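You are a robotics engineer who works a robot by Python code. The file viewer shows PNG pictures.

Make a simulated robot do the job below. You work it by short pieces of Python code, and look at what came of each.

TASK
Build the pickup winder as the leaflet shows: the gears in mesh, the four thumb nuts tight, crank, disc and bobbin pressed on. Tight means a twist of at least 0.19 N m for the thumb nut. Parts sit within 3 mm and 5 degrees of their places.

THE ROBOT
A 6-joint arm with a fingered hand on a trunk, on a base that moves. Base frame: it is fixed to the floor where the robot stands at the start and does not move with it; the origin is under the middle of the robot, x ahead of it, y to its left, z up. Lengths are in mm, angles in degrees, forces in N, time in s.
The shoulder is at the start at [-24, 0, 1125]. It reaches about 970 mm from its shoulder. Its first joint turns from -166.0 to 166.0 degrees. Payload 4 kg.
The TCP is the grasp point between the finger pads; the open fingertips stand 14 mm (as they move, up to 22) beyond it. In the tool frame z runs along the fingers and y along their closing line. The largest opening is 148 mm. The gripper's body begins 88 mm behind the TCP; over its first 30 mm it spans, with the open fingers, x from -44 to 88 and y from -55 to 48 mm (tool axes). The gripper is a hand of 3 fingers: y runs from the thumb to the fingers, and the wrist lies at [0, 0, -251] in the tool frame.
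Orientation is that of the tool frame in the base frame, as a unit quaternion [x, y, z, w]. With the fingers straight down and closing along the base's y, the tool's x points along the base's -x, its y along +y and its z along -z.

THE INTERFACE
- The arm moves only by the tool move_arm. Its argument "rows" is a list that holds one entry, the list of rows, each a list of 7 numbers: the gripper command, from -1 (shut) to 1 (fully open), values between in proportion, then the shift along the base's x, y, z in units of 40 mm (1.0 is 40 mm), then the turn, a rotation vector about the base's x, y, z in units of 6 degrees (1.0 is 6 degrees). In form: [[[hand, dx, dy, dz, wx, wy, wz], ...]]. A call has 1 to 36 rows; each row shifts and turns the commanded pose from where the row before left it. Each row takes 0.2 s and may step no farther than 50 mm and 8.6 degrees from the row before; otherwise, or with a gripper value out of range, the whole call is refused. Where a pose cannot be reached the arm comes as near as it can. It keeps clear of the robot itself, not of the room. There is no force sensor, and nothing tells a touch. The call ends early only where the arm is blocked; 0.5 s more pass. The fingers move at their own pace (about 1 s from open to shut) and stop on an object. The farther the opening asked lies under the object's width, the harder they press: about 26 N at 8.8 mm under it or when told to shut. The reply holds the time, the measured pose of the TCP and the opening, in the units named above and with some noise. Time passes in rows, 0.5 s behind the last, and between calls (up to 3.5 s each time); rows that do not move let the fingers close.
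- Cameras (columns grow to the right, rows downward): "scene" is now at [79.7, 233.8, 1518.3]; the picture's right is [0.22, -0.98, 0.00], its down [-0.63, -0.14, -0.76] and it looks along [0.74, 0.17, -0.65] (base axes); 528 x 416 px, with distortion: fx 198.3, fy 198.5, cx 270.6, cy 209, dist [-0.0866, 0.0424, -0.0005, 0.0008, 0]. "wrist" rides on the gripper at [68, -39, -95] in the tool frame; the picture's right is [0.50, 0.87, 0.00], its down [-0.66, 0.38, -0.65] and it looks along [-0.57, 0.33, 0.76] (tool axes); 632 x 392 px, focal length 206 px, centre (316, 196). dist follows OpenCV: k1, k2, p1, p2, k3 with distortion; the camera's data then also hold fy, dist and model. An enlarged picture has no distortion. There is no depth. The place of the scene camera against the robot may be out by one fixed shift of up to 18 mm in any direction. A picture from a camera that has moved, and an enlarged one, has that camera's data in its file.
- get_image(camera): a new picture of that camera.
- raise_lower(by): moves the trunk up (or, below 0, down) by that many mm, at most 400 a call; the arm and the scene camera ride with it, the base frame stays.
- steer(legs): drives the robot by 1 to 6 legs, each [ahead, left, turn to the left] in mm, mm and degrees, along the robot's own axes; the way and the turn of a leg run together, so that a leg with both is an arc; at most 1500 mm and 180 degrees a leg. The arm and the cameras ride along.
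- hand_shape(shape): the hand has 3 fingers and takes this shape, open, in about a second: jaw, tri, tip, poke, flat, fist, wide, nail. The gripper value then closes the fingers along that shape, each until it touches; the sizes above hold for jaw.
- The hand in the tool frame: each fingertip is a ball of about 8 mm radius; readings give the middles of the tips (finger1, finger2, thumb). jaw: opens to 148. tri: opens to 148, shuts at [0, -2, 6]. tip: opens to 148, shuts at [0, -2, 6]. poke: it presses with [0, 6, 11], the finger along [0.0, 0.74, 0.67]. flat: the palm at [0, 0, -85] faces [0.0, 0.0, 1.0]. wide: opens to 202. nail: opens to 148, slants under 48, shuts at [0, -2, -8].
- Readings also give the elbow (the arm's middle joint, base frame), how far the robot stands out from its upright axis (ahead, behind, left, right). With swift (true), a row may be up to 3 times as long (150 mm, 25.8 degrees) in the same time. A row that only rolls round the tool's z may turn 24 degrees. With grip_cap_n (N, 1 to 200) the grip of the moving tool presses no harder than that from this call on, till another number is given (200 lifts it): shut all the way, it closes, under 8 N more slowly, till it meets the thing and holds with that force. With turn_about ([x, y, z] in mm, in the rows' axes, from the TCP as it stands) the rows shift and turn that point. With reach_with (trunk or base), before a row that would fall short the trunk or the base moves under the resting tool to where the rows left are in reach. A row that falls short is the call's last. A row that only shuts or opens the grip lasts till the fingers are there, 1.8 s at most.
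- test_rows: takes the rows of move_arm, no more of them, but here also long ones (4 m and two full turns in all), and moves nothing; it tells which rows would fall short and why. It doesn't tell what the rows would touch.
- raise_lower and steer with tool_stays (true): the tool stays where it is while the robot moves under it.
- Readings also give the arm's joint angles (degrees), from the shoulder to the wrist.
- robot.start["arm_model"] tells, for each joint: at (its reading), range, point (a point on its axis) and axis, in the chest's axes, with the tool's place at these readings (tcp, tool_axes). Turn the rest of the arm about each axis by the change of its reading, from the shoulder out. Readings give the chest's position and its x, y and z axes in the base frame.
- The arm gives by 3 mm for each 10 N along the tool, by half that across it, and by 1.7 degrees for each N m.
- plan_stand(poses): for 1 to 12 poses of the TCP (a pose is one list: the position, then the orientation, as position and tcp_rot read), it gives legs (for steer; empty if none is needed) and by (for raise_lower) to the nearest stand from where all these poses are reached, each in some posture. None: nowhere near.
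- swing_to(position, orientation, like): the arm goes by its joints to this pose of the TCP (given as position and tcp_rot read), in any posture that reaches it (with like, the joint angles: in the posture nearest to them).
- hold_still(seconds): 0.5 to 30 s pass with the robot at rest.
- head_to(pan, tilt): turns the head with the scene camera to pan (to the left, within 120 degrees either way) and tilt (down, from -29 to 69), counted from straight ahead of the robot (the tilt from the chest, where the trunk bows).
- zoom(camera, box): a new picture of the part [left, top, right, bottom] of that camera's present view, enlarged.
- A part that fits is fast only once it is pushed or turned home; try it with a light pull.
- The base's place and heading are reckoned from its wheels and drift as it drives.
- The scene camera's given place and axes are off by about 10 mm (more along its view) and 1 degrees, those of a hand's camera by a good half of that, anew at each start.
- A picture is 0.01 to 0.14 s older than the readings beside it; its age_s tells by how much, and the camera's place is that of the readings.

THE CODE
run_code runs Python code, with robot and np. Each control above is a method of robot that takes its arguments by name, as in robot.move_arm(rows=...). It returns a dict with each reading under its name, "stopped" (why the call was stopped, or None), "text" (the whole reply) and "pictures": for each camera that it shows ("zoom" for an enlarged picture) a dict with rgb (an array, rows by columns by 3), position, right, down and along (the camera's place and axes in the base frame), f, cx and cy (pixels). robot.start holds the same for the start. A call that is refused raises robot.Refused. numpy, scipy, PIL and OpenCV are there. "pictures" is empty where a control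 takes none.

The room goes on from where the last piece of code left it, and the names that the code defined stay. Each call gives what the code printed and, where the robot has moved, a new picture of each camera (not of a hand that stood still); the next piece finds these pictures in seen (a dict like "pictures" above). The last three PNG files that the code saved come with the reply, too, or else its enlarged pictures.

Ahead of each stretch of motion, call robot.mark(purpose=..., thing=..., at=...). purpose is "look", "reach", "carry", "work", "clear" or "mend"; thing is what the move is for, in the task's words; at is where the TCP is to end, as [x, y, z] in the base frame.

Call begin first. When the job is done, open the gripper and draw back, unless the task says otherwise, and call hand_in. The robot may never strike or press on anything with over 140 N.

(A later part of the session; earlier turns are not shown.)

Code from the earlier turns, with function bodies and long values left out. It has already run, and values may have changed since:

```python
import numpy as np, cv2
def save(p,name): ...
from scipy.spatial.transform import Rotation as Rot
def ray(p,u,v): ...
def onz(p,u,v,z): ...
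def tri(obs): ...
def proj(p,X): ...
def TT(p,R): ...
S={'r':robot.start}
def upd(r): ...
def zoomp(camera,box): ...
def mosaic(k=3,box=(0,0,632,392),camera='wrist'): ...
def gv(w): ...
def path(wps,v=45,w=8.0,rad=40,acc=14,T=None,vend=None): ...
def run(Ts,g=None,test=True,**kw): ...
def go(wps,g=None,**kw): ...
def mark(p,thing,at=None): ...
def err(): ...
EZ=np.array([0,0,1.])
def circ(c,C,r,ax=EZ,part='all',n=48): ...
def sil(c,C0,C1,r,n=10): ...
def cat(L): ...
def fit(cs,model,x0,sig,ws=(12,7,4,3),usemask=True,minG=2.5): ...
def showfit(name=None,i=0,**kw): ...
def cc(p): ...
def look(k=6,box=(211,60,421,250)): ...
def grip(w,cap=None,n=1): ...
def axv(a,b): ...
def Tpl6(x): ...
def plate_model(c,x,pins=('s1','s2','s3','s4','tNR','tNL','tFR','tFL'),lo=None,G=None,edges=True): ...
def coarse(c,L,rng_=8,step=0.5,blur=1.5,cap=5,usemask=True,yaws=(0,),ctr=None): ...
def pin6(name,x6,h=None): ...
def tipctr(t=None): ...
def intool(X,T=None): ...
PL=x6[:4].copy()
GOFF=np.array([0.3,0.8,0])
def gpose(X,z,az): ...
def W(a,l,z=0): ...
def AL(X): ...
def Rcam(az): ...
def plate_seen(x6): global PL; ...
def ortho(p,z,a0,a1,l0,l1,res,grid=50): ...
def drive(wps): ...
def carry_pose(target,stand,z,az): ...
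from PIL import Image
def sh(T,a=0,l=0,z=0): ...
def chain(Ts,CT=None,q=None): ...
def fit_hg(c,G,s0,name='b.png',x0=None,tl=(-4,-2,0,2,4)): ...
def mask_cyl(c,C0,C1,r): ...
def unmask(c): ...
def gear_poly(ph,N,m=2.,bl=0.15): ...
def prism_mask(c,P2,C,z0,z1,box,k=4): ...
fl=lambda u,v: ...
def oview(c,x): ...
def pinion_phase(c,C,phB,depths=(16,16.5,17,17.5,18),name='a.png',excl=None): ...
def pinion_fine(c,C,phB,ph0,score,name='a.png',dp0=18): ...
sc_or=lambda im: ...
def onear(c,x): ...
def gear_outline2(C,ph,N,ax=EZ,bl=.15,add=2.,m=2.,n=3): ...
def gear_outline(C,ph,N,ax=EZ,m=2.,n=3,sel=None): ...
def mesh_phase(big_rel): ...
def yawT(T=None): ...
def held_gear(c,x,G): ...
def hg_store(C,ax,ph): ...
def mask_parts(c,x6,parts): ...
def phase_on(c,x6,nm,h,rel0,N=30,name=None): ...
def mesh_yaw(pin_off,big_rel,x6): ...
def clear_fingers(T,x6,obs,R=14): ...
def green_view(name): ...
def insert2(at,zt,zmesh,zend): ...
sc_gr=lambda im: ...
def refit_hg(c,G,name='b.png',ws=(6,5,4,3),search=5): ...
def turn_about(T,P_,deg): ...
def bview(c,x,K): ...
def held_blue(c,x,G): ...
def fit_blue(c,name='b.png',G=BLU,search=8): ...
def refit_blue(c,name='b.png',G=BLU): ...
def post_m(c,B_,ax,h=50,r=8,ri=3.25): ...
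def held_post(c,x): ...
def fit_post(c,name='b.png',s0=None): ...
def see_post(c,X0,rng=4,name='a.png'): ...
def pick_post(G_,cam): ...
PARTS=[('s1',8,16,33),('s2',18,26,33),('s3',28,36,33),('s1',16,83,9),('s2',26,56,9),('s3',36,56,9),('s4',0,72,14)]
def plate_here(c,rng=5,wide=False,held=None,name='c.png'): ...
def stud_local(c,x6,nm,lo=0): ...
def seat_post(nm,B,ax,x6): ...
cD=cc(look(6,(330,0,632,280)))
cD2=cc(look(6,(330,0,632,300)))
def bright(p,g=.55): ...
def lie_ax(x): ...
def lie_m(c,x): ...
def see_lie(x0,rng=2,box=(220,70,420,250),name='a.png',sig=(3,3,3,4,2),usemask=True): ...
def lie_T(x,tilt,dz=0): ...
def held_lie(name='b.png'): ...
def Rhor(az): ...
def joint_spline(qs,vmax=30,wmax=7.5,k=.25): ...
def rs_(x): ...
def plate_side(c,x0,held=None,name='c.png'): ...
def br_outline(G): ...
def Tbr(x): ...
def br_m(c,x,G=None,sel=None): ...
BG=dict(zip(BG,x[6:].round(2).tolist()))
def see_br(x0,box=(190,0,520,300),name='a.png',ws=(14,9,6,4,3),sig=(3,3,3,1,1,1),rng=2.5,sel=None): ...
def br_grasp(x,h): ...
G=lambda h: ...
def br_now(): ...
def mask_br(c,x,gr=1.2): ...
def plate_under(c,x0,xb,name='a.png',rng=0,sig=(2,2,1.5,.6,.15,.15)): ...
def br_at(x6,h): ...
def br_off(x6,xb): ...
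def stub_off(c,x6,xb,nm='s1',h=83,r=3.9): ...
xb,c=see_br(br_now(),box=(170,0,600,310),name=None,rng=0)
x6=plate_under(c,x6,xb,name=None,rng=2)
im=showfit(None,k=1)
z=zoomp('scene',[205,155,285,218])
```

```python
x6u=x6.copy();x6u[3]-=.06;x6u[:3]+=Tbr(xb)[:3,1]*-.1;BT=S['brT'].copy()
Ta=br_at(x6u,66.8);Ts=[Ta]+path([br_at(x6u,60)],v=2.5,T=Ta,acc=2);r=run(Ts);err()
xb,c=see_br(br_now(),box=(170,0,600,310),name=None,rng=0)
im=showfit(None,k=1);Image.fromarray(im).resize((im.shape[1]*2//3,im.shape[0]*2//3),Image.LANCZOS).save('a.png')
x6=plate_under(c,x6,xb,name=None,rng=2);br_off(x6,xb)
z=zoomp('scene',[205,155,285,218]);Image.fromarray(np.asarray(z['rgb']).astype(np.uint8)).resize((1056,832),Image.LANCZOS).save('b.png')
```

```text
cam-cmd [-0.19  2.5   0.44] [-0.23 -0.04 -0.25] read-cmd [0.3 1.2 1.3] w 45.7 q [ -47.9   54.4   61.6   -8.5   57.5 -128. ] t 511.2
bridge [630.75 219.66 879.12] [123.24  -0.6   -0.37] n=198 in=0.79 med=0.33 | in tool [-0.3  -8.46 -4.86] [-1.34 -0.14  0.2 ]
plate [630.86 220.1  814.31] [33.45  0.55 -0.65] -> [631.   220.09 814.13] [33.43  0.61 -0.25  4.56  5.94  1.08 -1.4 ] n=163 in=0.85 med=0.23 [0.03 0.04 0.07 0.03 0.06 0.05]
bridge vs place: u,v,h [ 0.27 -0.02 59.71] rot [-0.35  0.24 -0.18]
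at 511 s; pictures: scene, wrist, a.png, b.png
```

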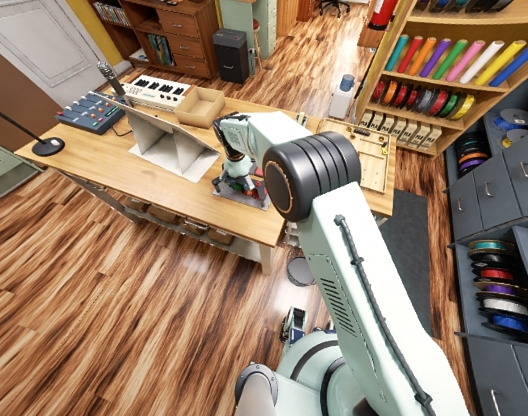

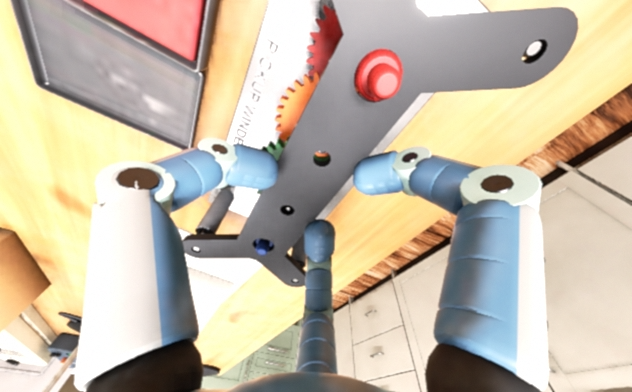

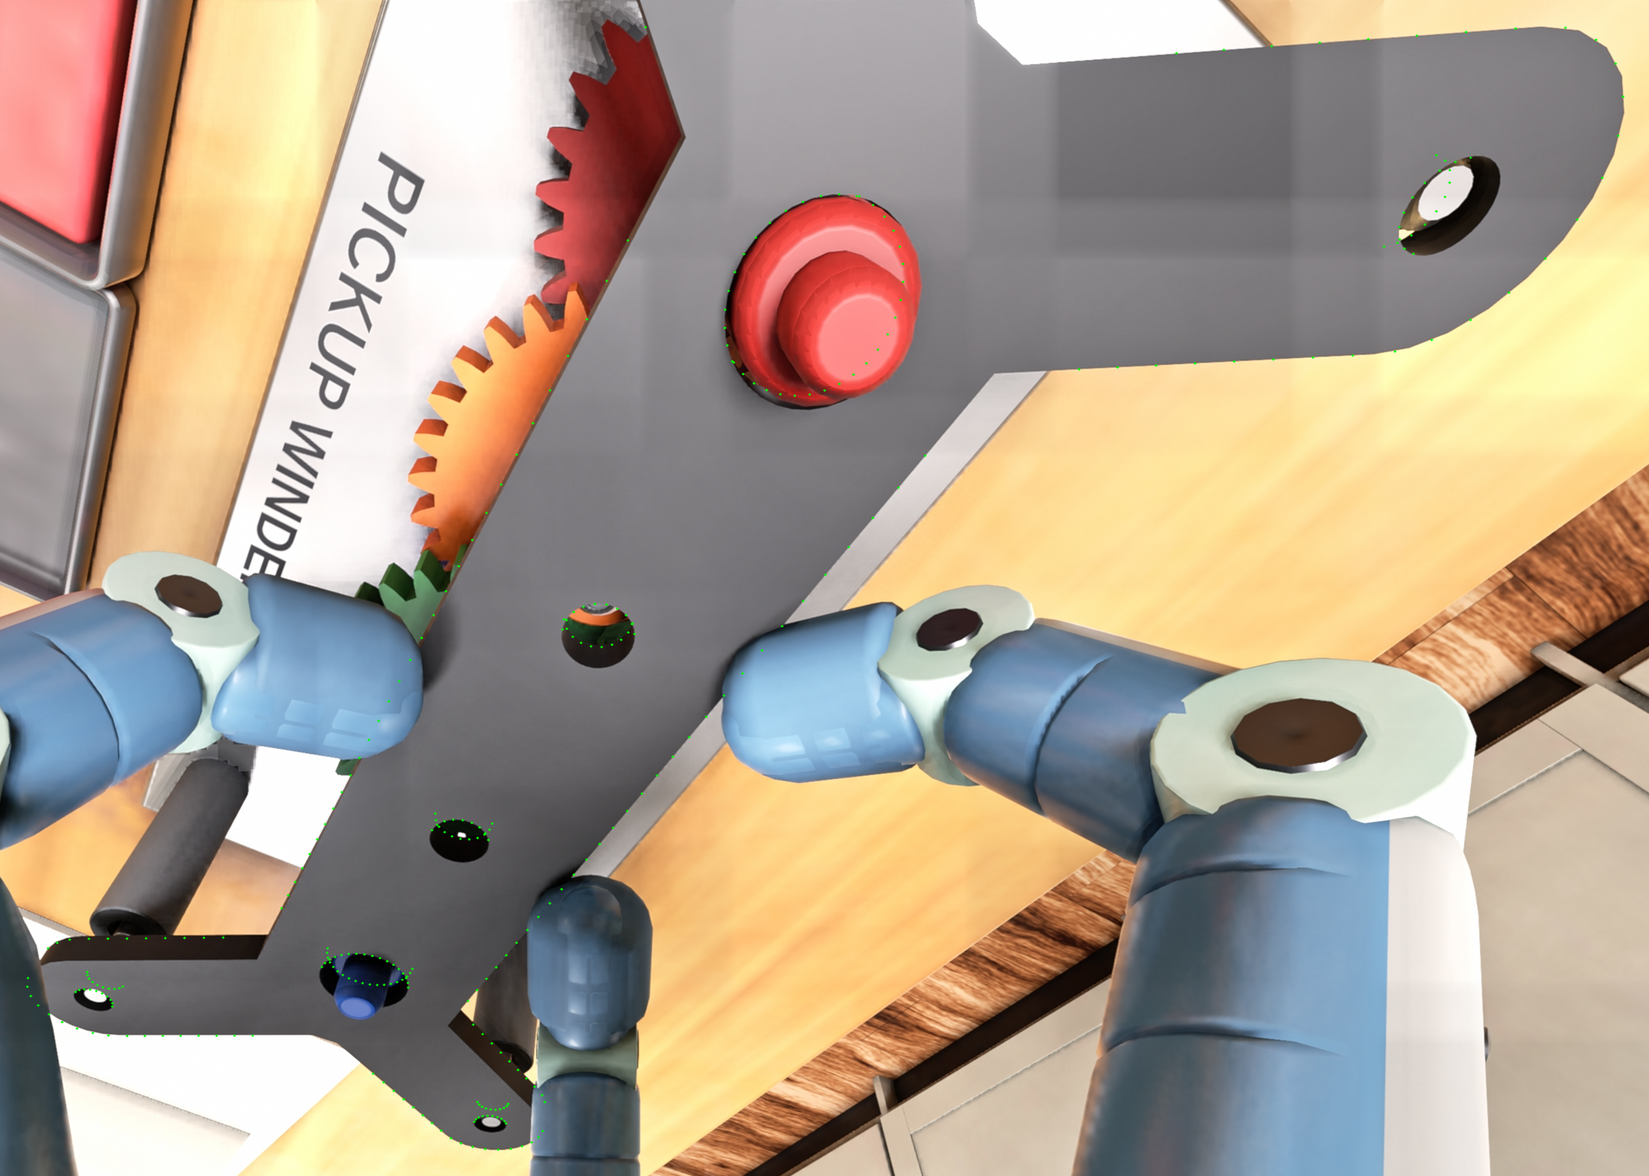

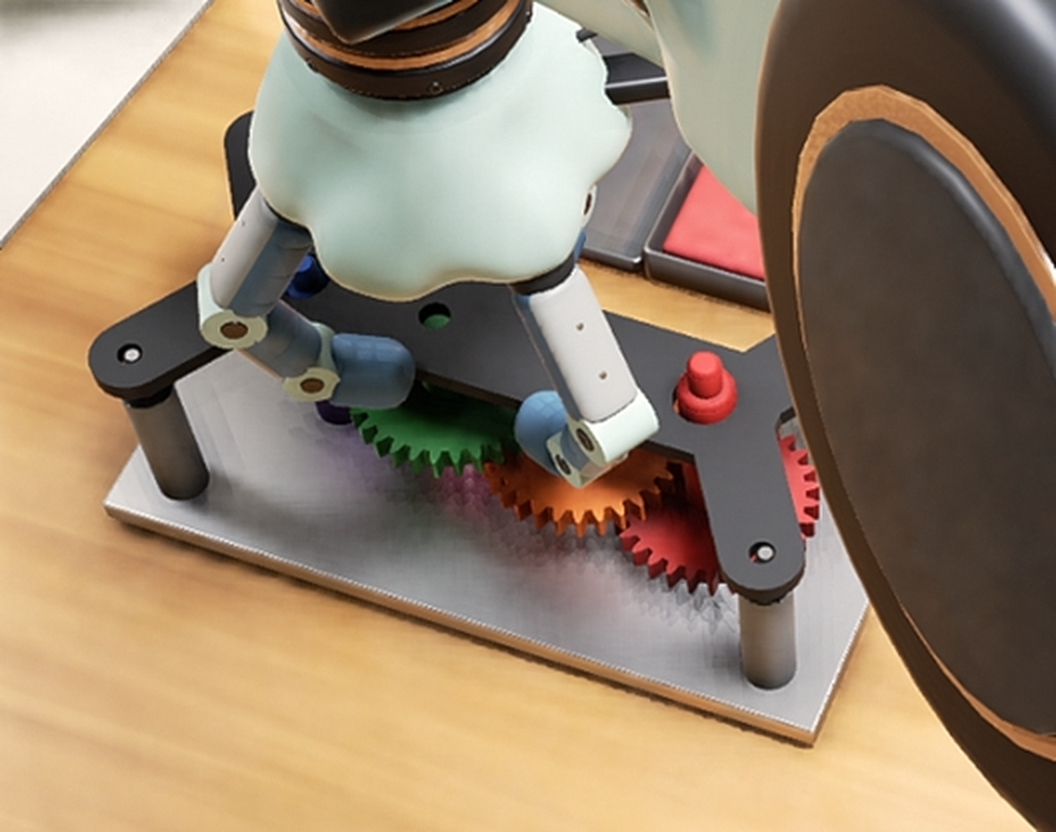

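```python
T_=S['cmd'].copy();r=go([sh(T_,0,0,-10.6)],v=3,acc=2);err()
xb,c=see_br(br_now(),box=(170,0,600,310),name=None,rng=0);x6=plate_under(c,x6,xb,name=None,rng=2);D=br_off(x6,xb)
assert D[2,3]<51.5
Tq=S['cmd'].copy();Tup=sh(Tq,0,0,62);mark('clear','black bridge',Tup[:3,3])
r=run([Tq,Tq],[gv(54),gv(62)],grip_cap_n=12);r=go([Tup],v=20)
xb,c=see_br(xb,box=(190,0,520,280),name=None,rng=2.5,sel=('bar','arm','hm'))
im=showfit(None,k=1);Image.fromarray(im).resize((im.shape[1]*2//3,im.shape[0]*2//3),Image.LANCZOS).save('a.png')
x6=plate_under(c,x6,xb,name=None,rng=2);D=br_off(x6,xb)
z=zoomp('scene',[205,155,285,218]);Image.fromarray(np.asarray(z['rgb']).astype(np.uint8)).resize((1056,832),Image.LANCZOS).save('b.png')
```

```text
cam-cmd [0.55 1.58 0.87] [-0.14 -0.15 -0.19] read-cmd [-1.1  0.7  1.6] w 45.7 q [ -47.8   55.3   61.5   -8.6   56.8 -127.9] t 512.3
bridge [630.79 219.68 868.66] [123.24  -0.18   0.07] n=189 in=0.80 med=0.33 | in tool [-0.32 -8.51 -5.01] [-1.76  0.31  0.19]
plate [631.44 219.6  813.65] [33.48  0.52 -0.34] -> [631.34 219.6  813.77] [33.47  0.49 -0.61  5.42  5.5   3.23 -0.95] n=169 in=0.62 med=0.58 [0.04 0.04 0.06 0.03 0.05 0.06]
bridge vs place: u,v,h [ 0.56 -0.03 49.62] rot [ 0.43  0.56 -0.23]
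bridge [631.06 219.77 870.55] [123.28  -0.04   0.09] n=154 in=0.81 med=0.33 | in tool [-0.17 -6.75 55.08] [-1.9   0.32  0.15]
plate [631.41 218.92 813.73] [33.43  0.54 -0.59] -> [631.44 219.99 813.65] [33.43  0.54 -0.41  4.56  5.82  0.89 -0.44] n=263 in=0.81 med=0.26 [0.05 0.06 0.09 0.03 0.09 0.05]
bridge vs place: u,v,h [ 0.32 -0.03 51.62] rot [ 0.37  0.63 -0.15]
at 515 s; pictures: scene, wrist, a.png, b.png
```

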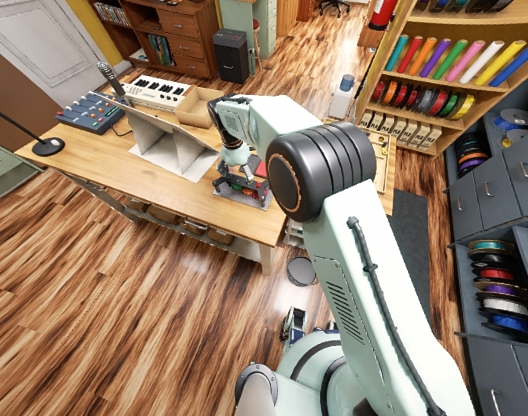

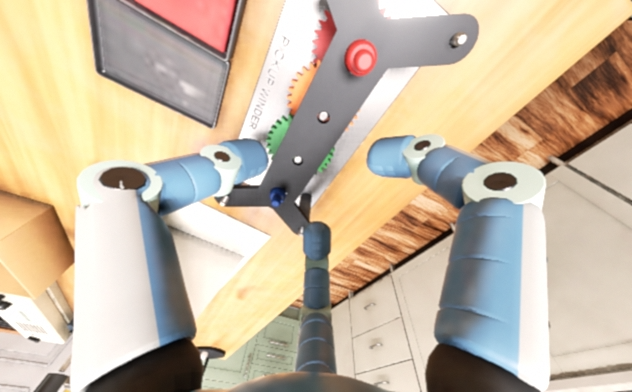

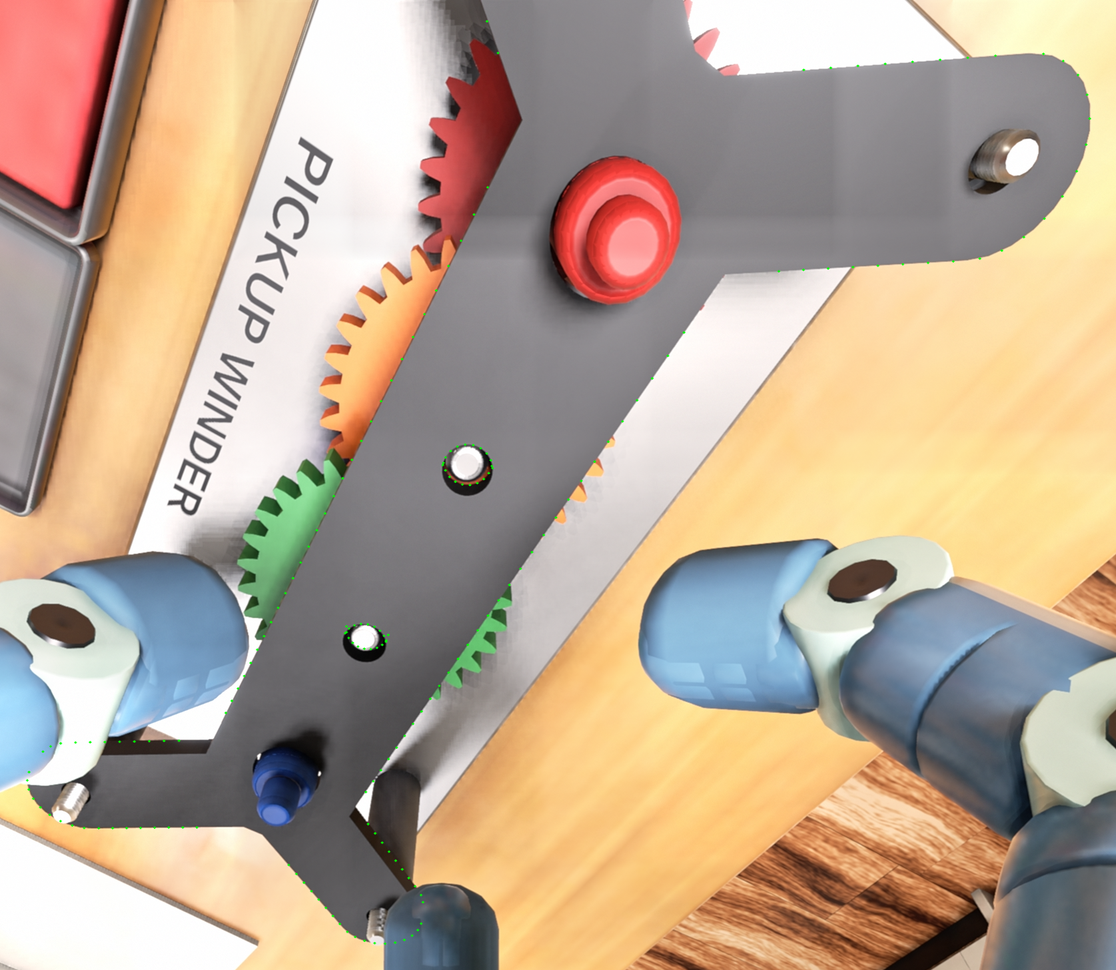

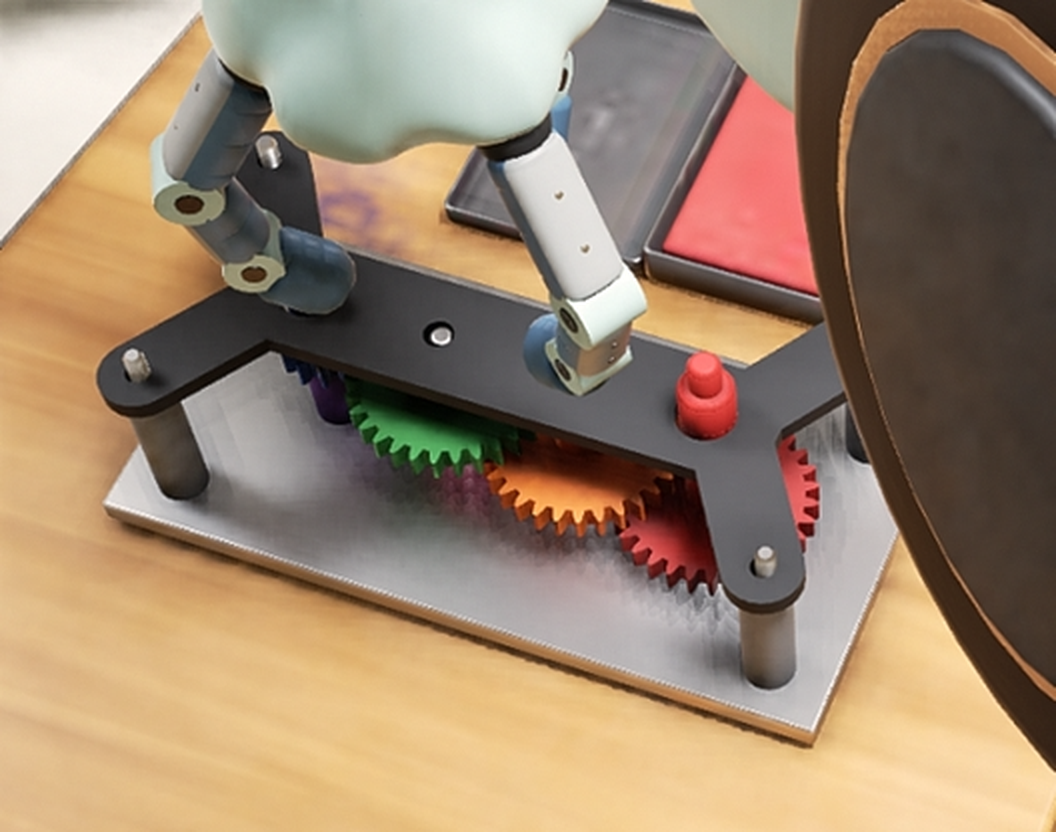

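```python
plate_seen(x6);print(GOFF)
def nut_m(c,x,G=None):
    G=NG if G is None else G;ax=axv(x[3],x[4]);C=np.array(x[:3])
    return [circ(c,C-ax*.15,G['r']-.25,ax,(100,260),40),circ(c,C,G['r']-.55,ax,(-80,80),36),circ(c,C-ax*G['hk'],G['r'],ax,(-65,65),30),sil(c,C-ax*(G['hk']-1),C-ax*1,G['r'],6),circ(c,C,G['ro'],ax,'all',28),circ(c,C-ax*.7,G['ri'],ax,(120,240),16)]
NG=dict(r=13.2,hk=9.5,ro=4.0,ri=3.2)
X1=tri([cD,cD2],[((466-330)*6,130*6),(1077,1013)]) if False else None
o1,d1=ray(cD,(467-330)*6,130.5*6);o2,d2=ray(cD2,1077,1013)
A_m=np.c_[d1,-d2];s_=np.linalg.lstsq(A_m,o2-o1,rcond=None)[0];X1=o1+d1*s_[0];print(X1,o2+d2*s_[1])
X0=onz(cD2,1077,1013,821.5);unmask(cD2)
m=lambda c,x:nut_m(c,x,dict(zip(NG,x[5:])))
x=fit(cD2,m,[*X0,0,0,*NG.values()],[2,2,.05,.2,.2,2,2,1,1],ws=(12,8,5,4));print(x.round(2),S['q']);showfit('a.png',k=2,pad=80)
```

```text
[0.3 0.8 0. ]
[920.822 301.716 818.988] [920.553 301.914 819.003]
[918.97 299.32 821.5    0.2    0.24  13.05   8.5    4.02   3.3 ] n=101 in=0.80 med=0.46
at 515 s; pictures: a.png
```

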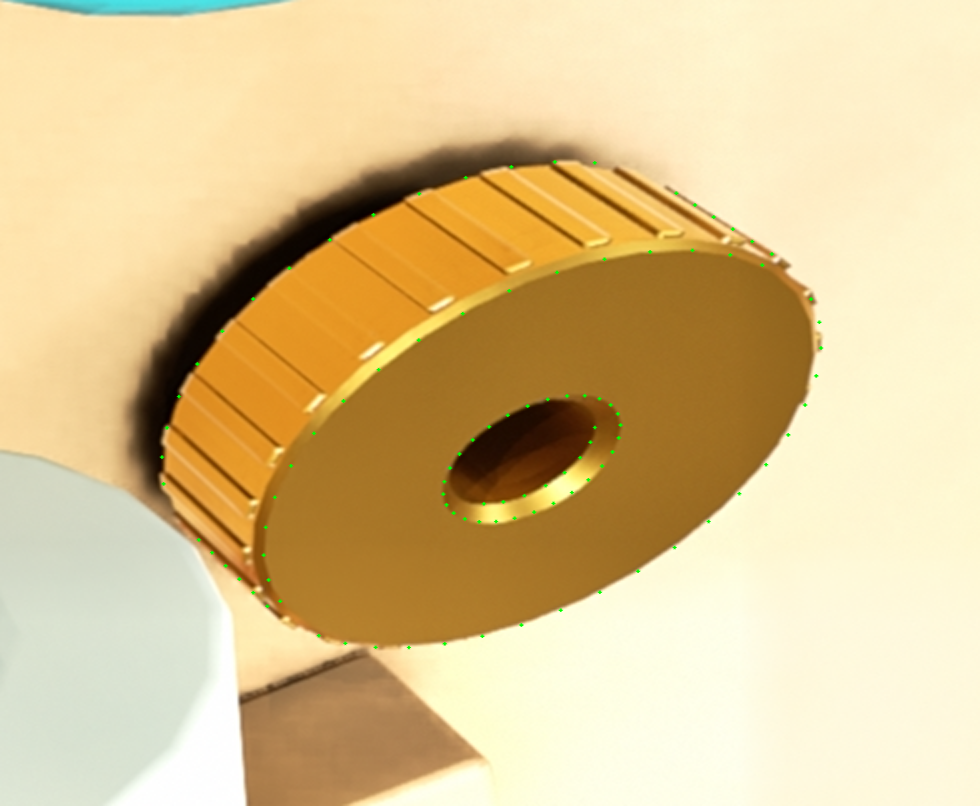

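```python
NG=dict(r=13.3,hk=8.7,ro=4.1,ri=3.35)
ST=(400,-492);mark('reach','thumb nut',W(990,-176,820))
r=upd(robot.hand_shape(shape='tri'));S['g']=1.;print(r['fingertips'])
Tc_=carry_pose(W(990,-176),ST,930,205);print(AL(Tc_[:3,3]))
r=go([sh(S['cmd'],25,-25,12),Tc_],g=gv(40),w=8.3,grip_cap_n=10);print(r['fingertips'])
r=drive([ST])
r=go([gpose(W(990,-176),872,205)],v=25);err()
def see_nut(X0,rng=6,box=(215,45,420,245),name='a.png',sig=(3,3,2,.5,.5),usemask=True,k=1):
    c=cc(look(6,box));x0=np.r_[X0,0,0][:5] if len(X0)==3 else np.array(X0,float)
    if rng:
        best=None
        for dz in (-1.5,0,1.5):
            xx=x0+[0,0,dz,0,0];s,d,_=coarse(c,nut_m(c,xx),rng,.3,blur=1.5,usemask=usemask)
            if best is None or s>best[0]:best=(s,xx+np.r_[d,0,0])
        x0=best[1]
    x=fit(c,nut_m,x0,sig,ws=(7,5,4,3),minG=1.2,usemask=usemask);print('nut top',AL(x[:3]).round(2),x[3:].round(1),S['q'],'in tool',intool(x[:3]).round(2))
    if name:showfit(name,k=k,pad=70)
    return x,c
xn,c=see_nut(W(990,-176,819.5),12)
```

```text
[[70.7, 41.0, 6.3], [-70.3, 40.3, 6.2], [0.3, -81.3, 5.8]]
[789.885  45.47  930.   ]
[[25.2, 14.1, 5.5], [-23.8, 14.2, 5.7], [0.6, -27.6, 6.3]]
STOPPED stopped in leg 1: the robot was blocked; the commanded pose is now the measured one
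base [ 269.5 -341.5] 0.0 tcp [860.4 -31.  930. ] t 527.3
Traceback (most recent call last):
  File "code258", line 7, in <module>
    r=go([gpose(W(990,-176),872,205)],v=25);err()
  File "code26", line 44, in go
    return run(path(wps,**kw),g,**mk)
  File "code26", line 37, in run
    if not t.startswith('every row'): raise RuntimeError(t)
                                      ^^^^^^^^^^^^^^^^^^^^^
RuntimeError: would fall short: row 6, 7, 8, 9, 10 (row 6: the arm is stretched; short by 18.0 mm and 0.0 degrees; no clear posture reaches the last pose from here; it does with the base 100.0 mm ahead and 0.0 to the left; it does with the tool turned by [29.0, -9.0, 0.0] degrees about the base axes; with reach_with the robot looks for a place from which the rows are in reach)
fingertips at the last pose, as now bent (base frame): [[880.0, 307.0, 866.0], [922.0, 330.0, 866.0], [921.0, 281.0, 866.0]]
at 527 s; pictures: scene, wrist
```

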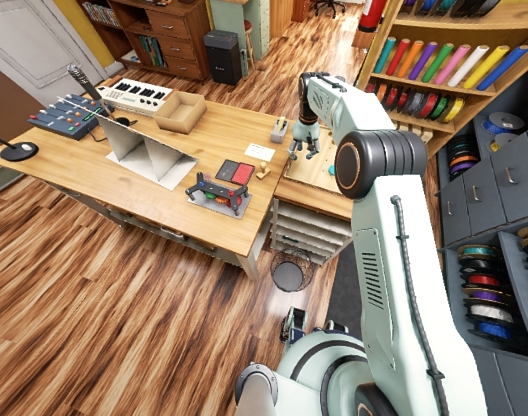

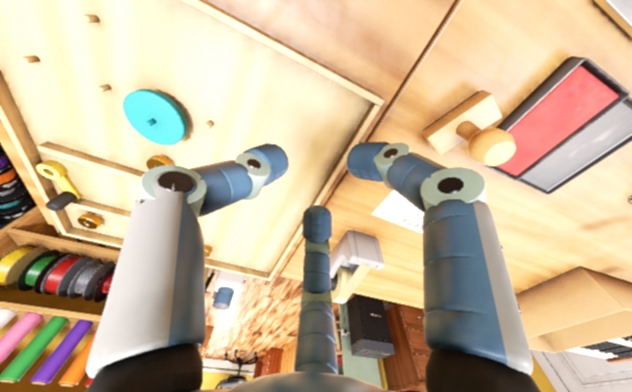

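```python
print(S['r']['text'])
ps=mosaic(4,(220,220,370,350),'scene');o=ortho(ps,0,250,850,-500,100,0.6,50);Image.fromarray(o).save('o.png');save(ps,'a.png')
```

```text
time_s: 527.3
position: [720.7, 358.4, 930.3]
tcp_rot: [-0.239, 0.971, 0.001, -0.001]
width: 40.3
shape: tri
fingertips: [[25.2, 14.1, 5.5], [-23.8, 14.2, 5.7], [0.6, -27.6, 6.3]]
joint angles: [-27.1, 56.0, 0.0, 45.2, -3.8, 71.8, -56.4]
elbow: [553.3, 61.5, 1255.1]
trunk travel left (down, up): [-268.0, 49.0]
robot x, y, heading: [392.7, -221.8, 32.9]
stands out: [658.0, 282.0, 362.0, 260.0]
chest position: [349.0, -256.0, 1121.6]
chest axes: [[0.8283, 0.5426, -0.1395], [-0.5479, 0.8365, 0.0003], [0.1168, 0.0762, 0.9902]]
head pan, tilt: [19.9, 62.0]
stopped in leg 1: the robot was blocked; the commanded pose is now the measured one
at 527 s; pictures: o.png, a.png
```

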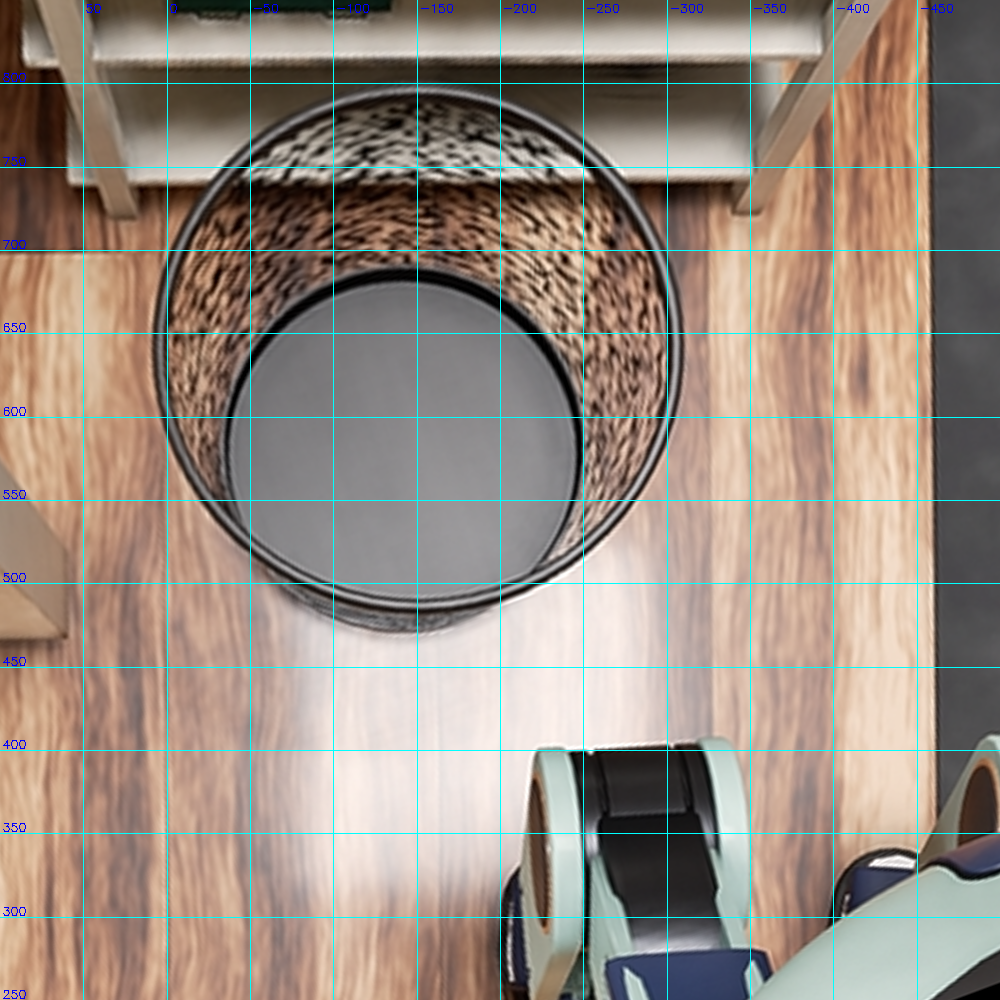

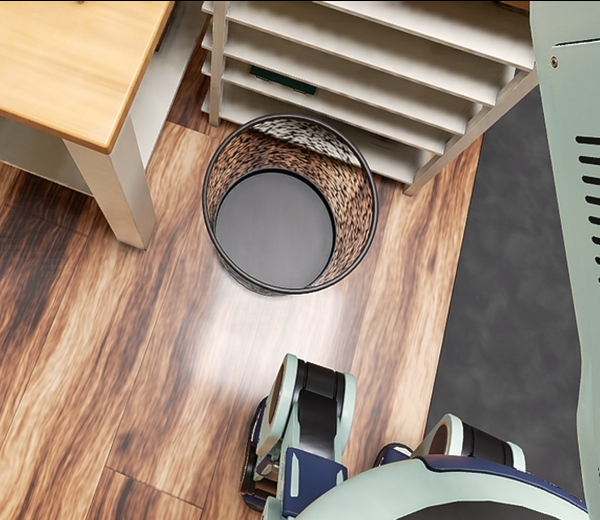

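```python
def see_nut(X0,rng=6,box=(215,45,420,245),name='a.png',sig=(3,3,2,.5,.5),usemask=True,k=1):
    c=cc(look(6,box));x0=np.r_[X0,0,0][:5] if len(X0)==3 else np.array(X0,float)
    if rng:
        best=None
        for dz in (-1.5,0,1.5):
            xx=x0+[0,0,dz,0,0];s,d,_=coarse(c,nut_m(c,xx),rng,.3,blur=1.5,usemask=usemask)
            if best is None or s>best[0]:best=(s,xx+np.r_[d,0,0])
        x0=best[1]
    x=fit(c,nut_m,x0,sig,ws=(7,5,4,3),minG=1.2,usemask=usemask);print('nut top',AL(x[:3]).round(2),x[3:].round(1),S['q'],'in tool',intool(x[:3]).round(2))
    if name:showfit(name,k=k,pad=70)
    return x,c
def seg_d(p,q,c_=(585,-141)):
    p,q,c_=map(lambda v:np.array(v[:2],float),(p,q,c_));t=np.clip((c_-p)@(q-p)/max((q-p)@(q-p),1e-9),0,1);return np.linalg.norm(p+t*(q-p)-c_)
def chk(wps):
    b=S['r']['robot x, y, heading'];P=[AL([b[0],b[1],0])[:2]]+list(wps);return [(round(seg_d(p,q)),round(seg_d(p,q,(730,-358)))) for p,q in zip(P[:-1],P[1:])]
S['cmd'][:3,:3]=Rcam(205);ST=(402,-498);wps=[(300,-435),ST];print(chk(wps))
r=drive(wps);assert not r['stopped']
r=go([gpose(W(990,-176),872,205)],v=25);err()
xn,c=see_nut(W(990,-176,819.5),12)
```

```text
[(374, 437), (400, 357)]
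base [ 402.5 -497.2] 0.5 tcp [ 988.5 -181.   930. ] t 530.1
cam-cmd [ 0.82 -0.48 -1.58] [-0.14  0.15  0.09] read-cmd [ 0.3  0.2 -0.2] w 40.3 q [-27.1  61.   44.8  -3.9  67.2 -56.1] t 531.2
nut top [ 990.62 -173.89  818.43] [-0.6  0.1] n=101 in=0.76 med=0.46 in tool [-0.13  2.96 53.57]
at 531 s; pictures: scene, wrist, a.png
```

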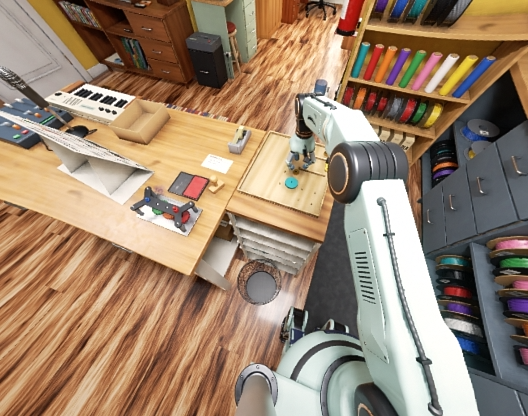

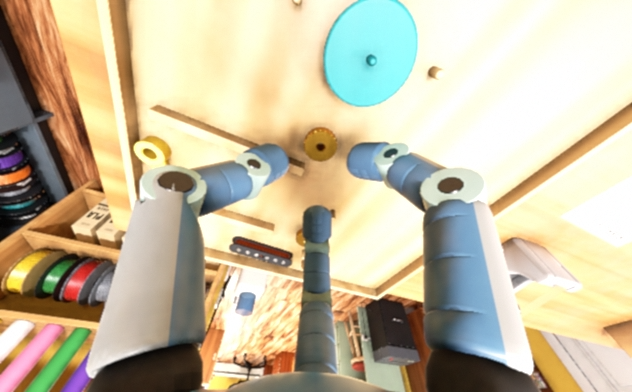

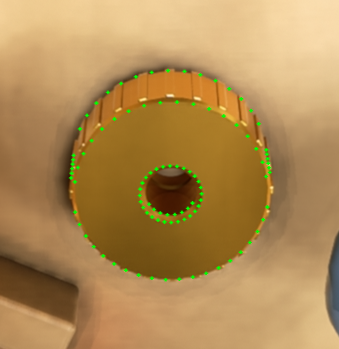

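```python
def pick_nut(xn,cam,cap=8,w=38,dz=1.6):
    Tg=gpose(xn[:3],xn[2]+dz,cam);mark('reach','thumb nut',Tg[:3,3])
    r=go([sh(Tg,0,0,22),Tg],g=gv(w),v=18,acc=7,rad=10)
    x,c=see_nut(np.r_[xn[:3],0,0],2.5,box=(255,110,380,235),name=None)
    assert np.linalg.norm(intool(x[:3])-[.3,.8,dz])<2.6
    r=grip(None,cap);mark('carry','thumb nut')
    r=run([sh(Tg,0,0,5),sh(Tg,0,0,13),sh(Tg,0,0,24)])
    S['nutT']=np.r_[intool(x[:3]),0,0];return held_nut()
def held_nut(name='b.png',rng=1.5):
    x0=np.r_[(S['cmd']@np.r_[S['nutT'][:3],1])[:3],0,0];x,c=see_nut(x0,rng,box=(255,110,380,235),name=name,sig=(1.5,1.5,1.5,3,3),k=2)
    S['nutT']=np.r_[intool(x[:3]),0,0];print(S['r']['fingertips'],S['r']['width']);return x
xh=pick_nut(xn,205)
```

```text
nut top [ 989.07 -174.04  818.91] [-0.3  0.2] n=97 in=0.74 med=0.40 in tool [1.83 0.51 1.12]
w 20.6 [[18.3, 10.6, 6.6], [-16.8, 9.8, 5.8], [0.2, -19.0, 7.7]] t 533.1
nut top [ 990.92 -173.83  817.84] [3.3 3.8] n=41 in=0.61 med=0.59 in tool [ 0.01  0.89 26.19]
[[15.2, 9.6, 6.0], [-14.7, 9.6, 5.8], [0.1, -17.2, 5.9]] 19.8
at 534 s; pictures: scene, wrist, b.png
```

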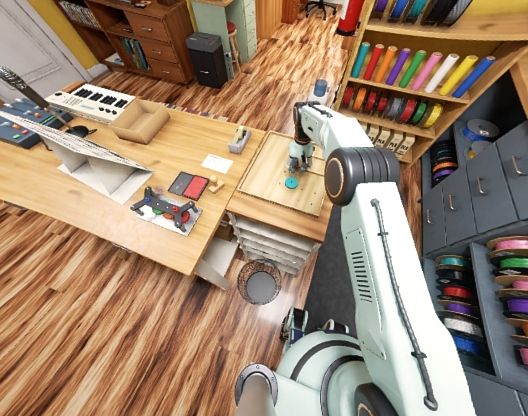

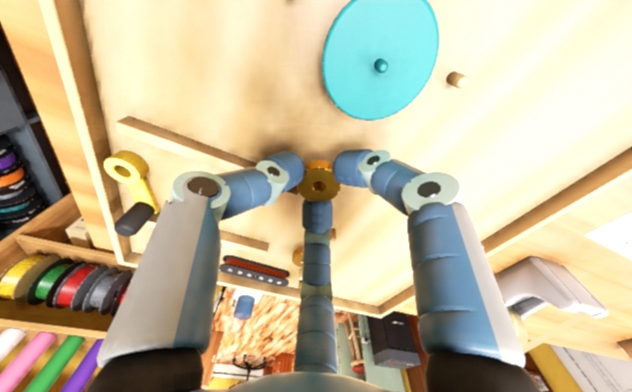

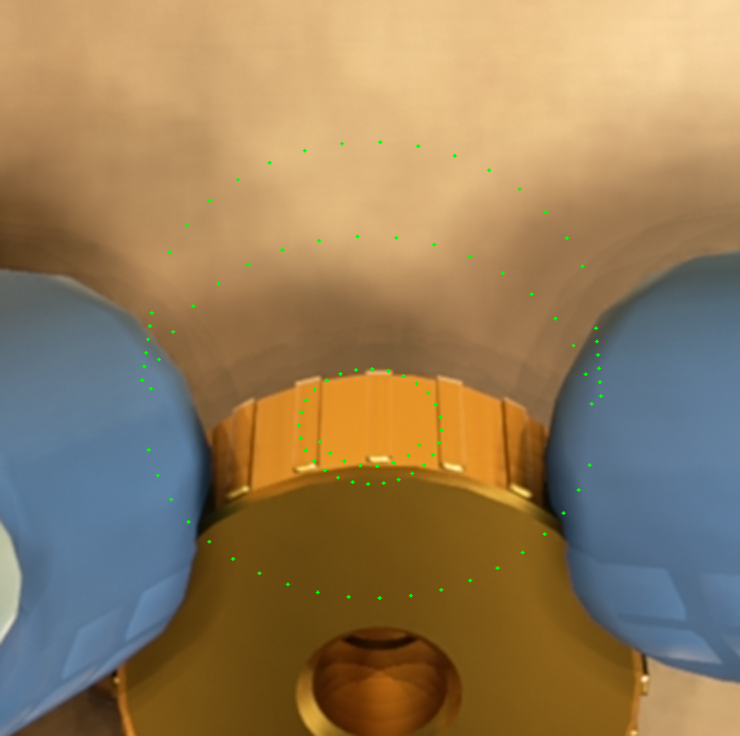

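```python
def pick_nut(xn,cam,cap=8,w=38,dz=1.6):
    Tg=gpose(xn[:3],xn[2]+dz,cam);mark('reach','thumb nut',Tg[:3,3])
    r=go([sh(Tg,0,0,22),Tg],g=gv(w),v=18,acc=7,rad=10)
    x,c=see_nut(np.r_[xn[:3],0,0],2.5,box=(255,110,380,235),name=None);S['nutT']=np.r_[intool(x[:3]),0,0]
    assert np.linalg.norm(S['nutT'][:3]-[.3,.8,dz])<2.6
    r=grip(None,cap);mark('carry','thumb nut')
    r=run([sh(Tg,0,0,5),sh(Tg,0,0,13),sh(Tg,0,0,24)]);return held_nut()
def nut_hm(c,x):
    G=NG;ax=axv(x[3],x[4]);C=np.array(x[:3])
    return [circ(c,C-ax*.15,G['r']-.25,ax,(95,140),16),circ(c,C-ax*.15,G['r']-.25,ax,(220,265),16),circ(c,C,G['r']-.55,ax,(-35,35),24),circ(c,C-ax*G['hk'],G['r']-.1,ax,(-33,33),24),circ(c,C,G['ro'],ax,'all',28),circ(c,C-ax*.7,G['ri'],ax,(120,240),16)]
def held_nut(name='b.png',rng=1.5):
    c=cc(look(6,(265,130,370,225)));best=None;t0=S['nutT'][:3];o=tipctr()[0]
    for dz in np.arange(-2.5,3.6,1):
        xx=np.r_[(S['cmd']@np.r_[o[0],o[1],t0[2]+dz,1])[:3],0,0];s,d,_=coarse(c,nut_hm(c,xx),rng,.2,blur=1.2,usemask=False);s-=.08*np.linalg.norm(d)
        if best is None or s>best[0]:best=(s,xx+np.r_[d,0,0])
    x=fit(c,nut_hm,best[1],(.7,.7,1.5,3,3),ws=(6,4,3),minG=.8,usemask=False);S['nutT']=np.r_[intool(x[:3]),0,0]
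    print('held nut in tool',S['nutT'][:3].round(2),'tilt',x[3:].round(1),S['q'],S['sd'].round(2),'tips',o.round(1),round(tipctr()[1],1))
    if name:showfit(name,k=2,pad=60)
    return x
S['nutT']=np.array([.3,.8,1.5,0,0]);xh=held_nut()
```

```text
held nut in tool [0.33 1.45 1.29] tilt [-0.6 -0.5] n=76 in=0.83 med=0.35 [0.11 0.16 0.26 0.45 0.46] tips [0.2 0.4 5.9] 17.6
at 534 s; pictures: b.png
```

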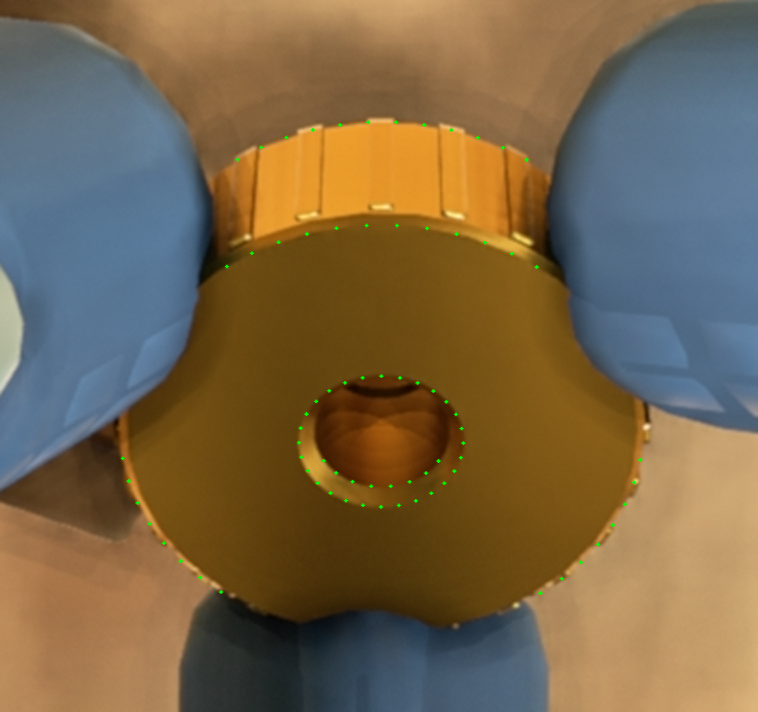

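```python
NUTS={};BRP=np.array([.3,0,51.,-.15]);TOPS=[]
def Tb_of(x):
    b_=x[6:10] if len(x)>6 else BRP
    return Tpl6(x)@TT(np.array([-b_[1],b_[0],b_[2]+BG['t']]),Rot.from_euler('z',90+b_[3],degrees=True).as_matrix())
def x_of(T):
    R=T[:3,:3];yw=np.degrees(np.arctan2(R[1,0],R[0,0]));rv=np.degrees(Rot.from_matrix(Rot.from_euler('z',-yw,degrees=True).as_matrix()@R).as_rotvec());return np.r_[T[:3,3],yw+rv[2],rv[:2]]
STUDS=('tNR','tNL','tFR','tFL')
def rig_layers(c,x):
    free=[k for k in STUDS if k not in NUTS]
    L0=plate_model(c,x,pins=());L1=br_m(c,x_of(Tb_of(x)),sel=('bar','arm'))
    L2=plate_model(c,x,pins=free,lo={k:56 for k in free},edges=False) if free else []
    return L0,L1,L2
def rig_keep(c,x,held):
    unmask(c)
    for h_ in held:mask_cyl(c,*h_)
    mask_parts(c,x,[('s1',56,72,9.2),('s1',72,84,5.7),('s4',56,62,8.2),('s4',62,72,5.2)]+[(k,56,68+v,14.5) for k,v in NUTS.items()]+TOPS)
    m2=c['fm'].copy();mask_parts(c,x,[(k,56,66,3.6) for k in STUDS]);m1=c['fm'].copy()
    mask_br(c,x_of(Tb_of(x)),2.);mask_parts(c,x,PARTS+[(k,0,50,9) for k in STUDS]);m0=c['fm'].copy();K=[]
    for L,m_ in zip(rig_layers(c,x),(m0,m1,m2)):
        if not L:K.append(None);continue
        P=cat(L)[0];uv=np.round(proj(c,P)).astype(int);ok=((P-c['position'])@c['along']>25)&(uv[:,0]>8)&(uv[:,1]>8)&(uv[:,0]<m_.shape[1]-8)&(uv[:,1]<m_.shape[0]-8)
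        ok[ok]=m_[uv[ok,1],uv[ok,0]]==0;K.append(ok)
    return K
def rig_fit(c,x0=None,rng=3,held=(),name='a.png',scale=.6,yawr=.6,sb=(.3,.3,.5,.15)):
    x=np.r_[PL,0,0,BRP] if x0 is None else np.r_[x0[:6],BRP];c.pop('brvis',None)
    def m(c,x):return [tuple(a[k] for a in cat(L)) for L,k in zip(rig_layers(c,x),K) if k is not None and k.any()]
    K=rig_keep(c,x,held)
    if rng>4:
        s,d,yw=coarse(c,m(c,x),rng,1.,4,usemask=False,yaws=np.arange(-2,2.1,.5),ctr=x[:3],cap=3);x[:3]+=d;x[3]+=yw;c.pop('brvis',None);K=rig_keep(c,x,held);rng=2
    if rng:
        best=None
        for dz in (-1.2,0,1.2):
            xx=x.copy();xx[2]+=dz;s,d,yw=coarse(c,m(c,xx),rng,.3,2,usemask=False,yaws=np.linspace(-yawr,yawr,5),ctr=x[:3]);xx[:3]+=d;xx[3]+=yw
            if best is None or s>best[0]:best=(s,xx)
        x=best[1];K=rig_keep(c,x,held)
    x=fit(c,m,x,[2,2,1.5,.5,.2,.2,*sb],ws=(8,5,4,3),usemask=False,minG=1.5)
    print('rig',AL(x[:3]).round(2),x[3:].round(2),S['q'],[int(k.sum()) for k in K if k is not None])
    if name:
        im=showfit(None,k=1);Image.fromarray(im).resize((int(im.shape[1]*scale),int(im.shape[0]*scale)),Image.LANCZOS).save(name)
    return x
ST=(288,-405);mark('carry','thumb nut',W(588,124,918))
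Tc_=carry_pose(W(588,124),ST,925,343);print(AL(Tc_[:3,3]))
T_=S['cmd'].copy();Tm=gpose(W(940,-130),925,235)
Ts=path([sh(T_,0,0,50),Tm,Tc_],v=24,w=8,acc=6,rad=40);Q=chain(Ts);print(len(Ts),Q[-1].round(0),chk([(305,-438),ST]))
r=run(Ts);xh=held_nut(None)
r=drive([(318,-450),ST]);xh=held_nut('b.png')
c=cc(look(5,(100,0,540,290)));x6=rig_fit(c,rng=14,held=[(xh[:3],xh[:3]-EZ*12,14.5)])
```

```text
[702.714  31.638 925.   ]
23 [ -58.   46.   72.   -8.   58. -160.    0.] [(399, 356), (397, 432)]
held nut in tool [ 0.1  -0.66  3.5 ] tilt [-0.6 -0.4] n=48 in=0.75 med=0.63 [0.46 0.14 0.62 1.03 1.13] tips [-0.2  0.9  7.3] 7.1
base [ 287.6 -405.2] 0.4 tcp [588.6 120.7 925. ] t 541.2
held nut in tool [0.87 0.53 3.1 ] tilt [0.1 1. ] n=60 in=0.73 med=0.49 [0.25 0.12 0.39 0.87 1.03] tips [-0.2  0.9  7.3] 7.1
rig [625.86 223.66 815.92] [33.22 -0.22  0.16  0.25 -0.19 50.93  0.02] n=287 in=0.74 med=0.45 [69, 124, 102]
at 541 s; pictures: scene, wrist, b.png, a.png
```

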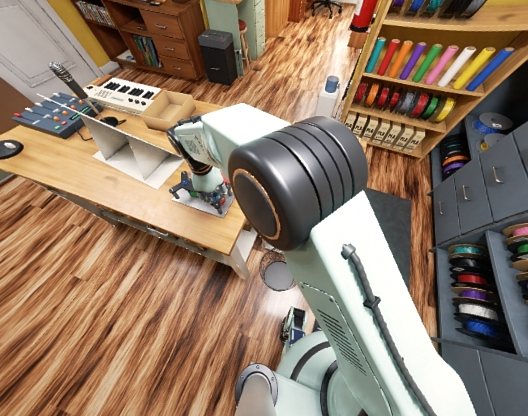

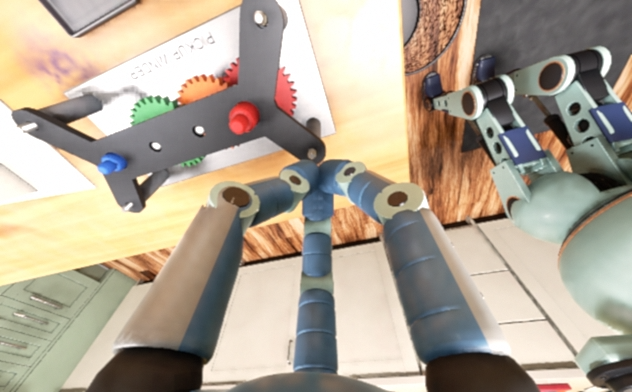

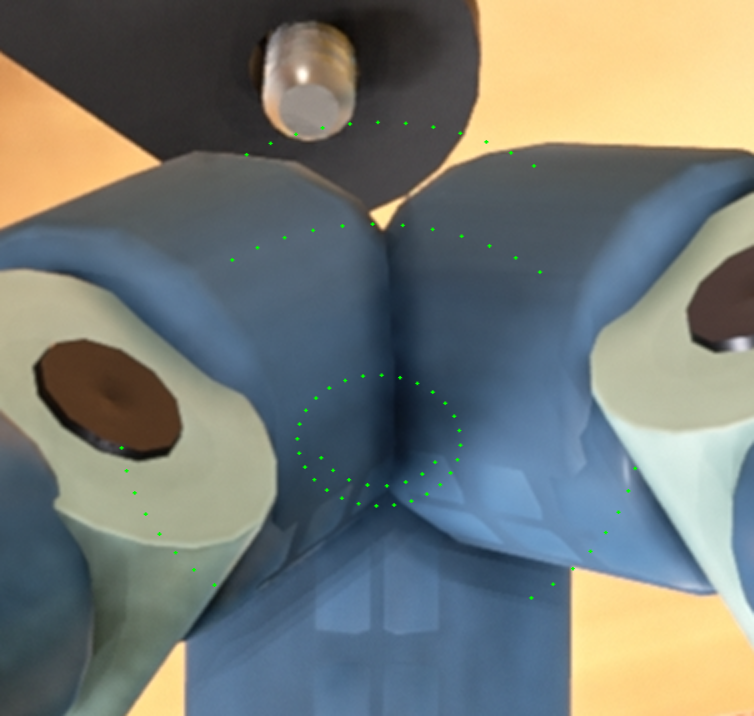

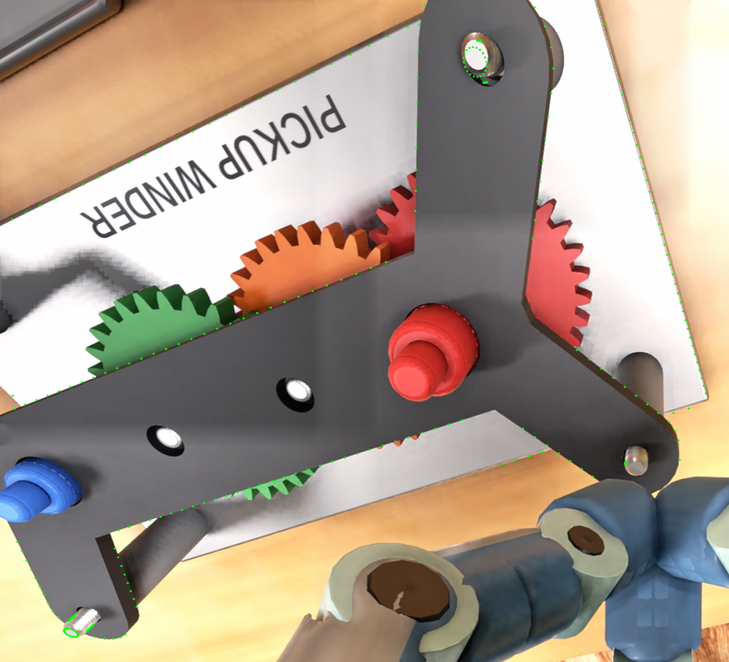

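```python
plate_seen(x6)
def brass(p):
    h=cv2.cvtColor(np.asarray(p['rgb']).astype(np.uint8),cv2.COLOR_RGB2HSV);return (h[...,0]>12)&(h[...,0]<26)&(h[...,1]>185)&(h[...,2]>80)
ps=mosaic(3,(0,0,528,416),'scene');save(ps,'a.png')
pw=mosaic(3);save(pw,'b.png')
```

```text
at 541 s; pictures: a.png, b.png
```

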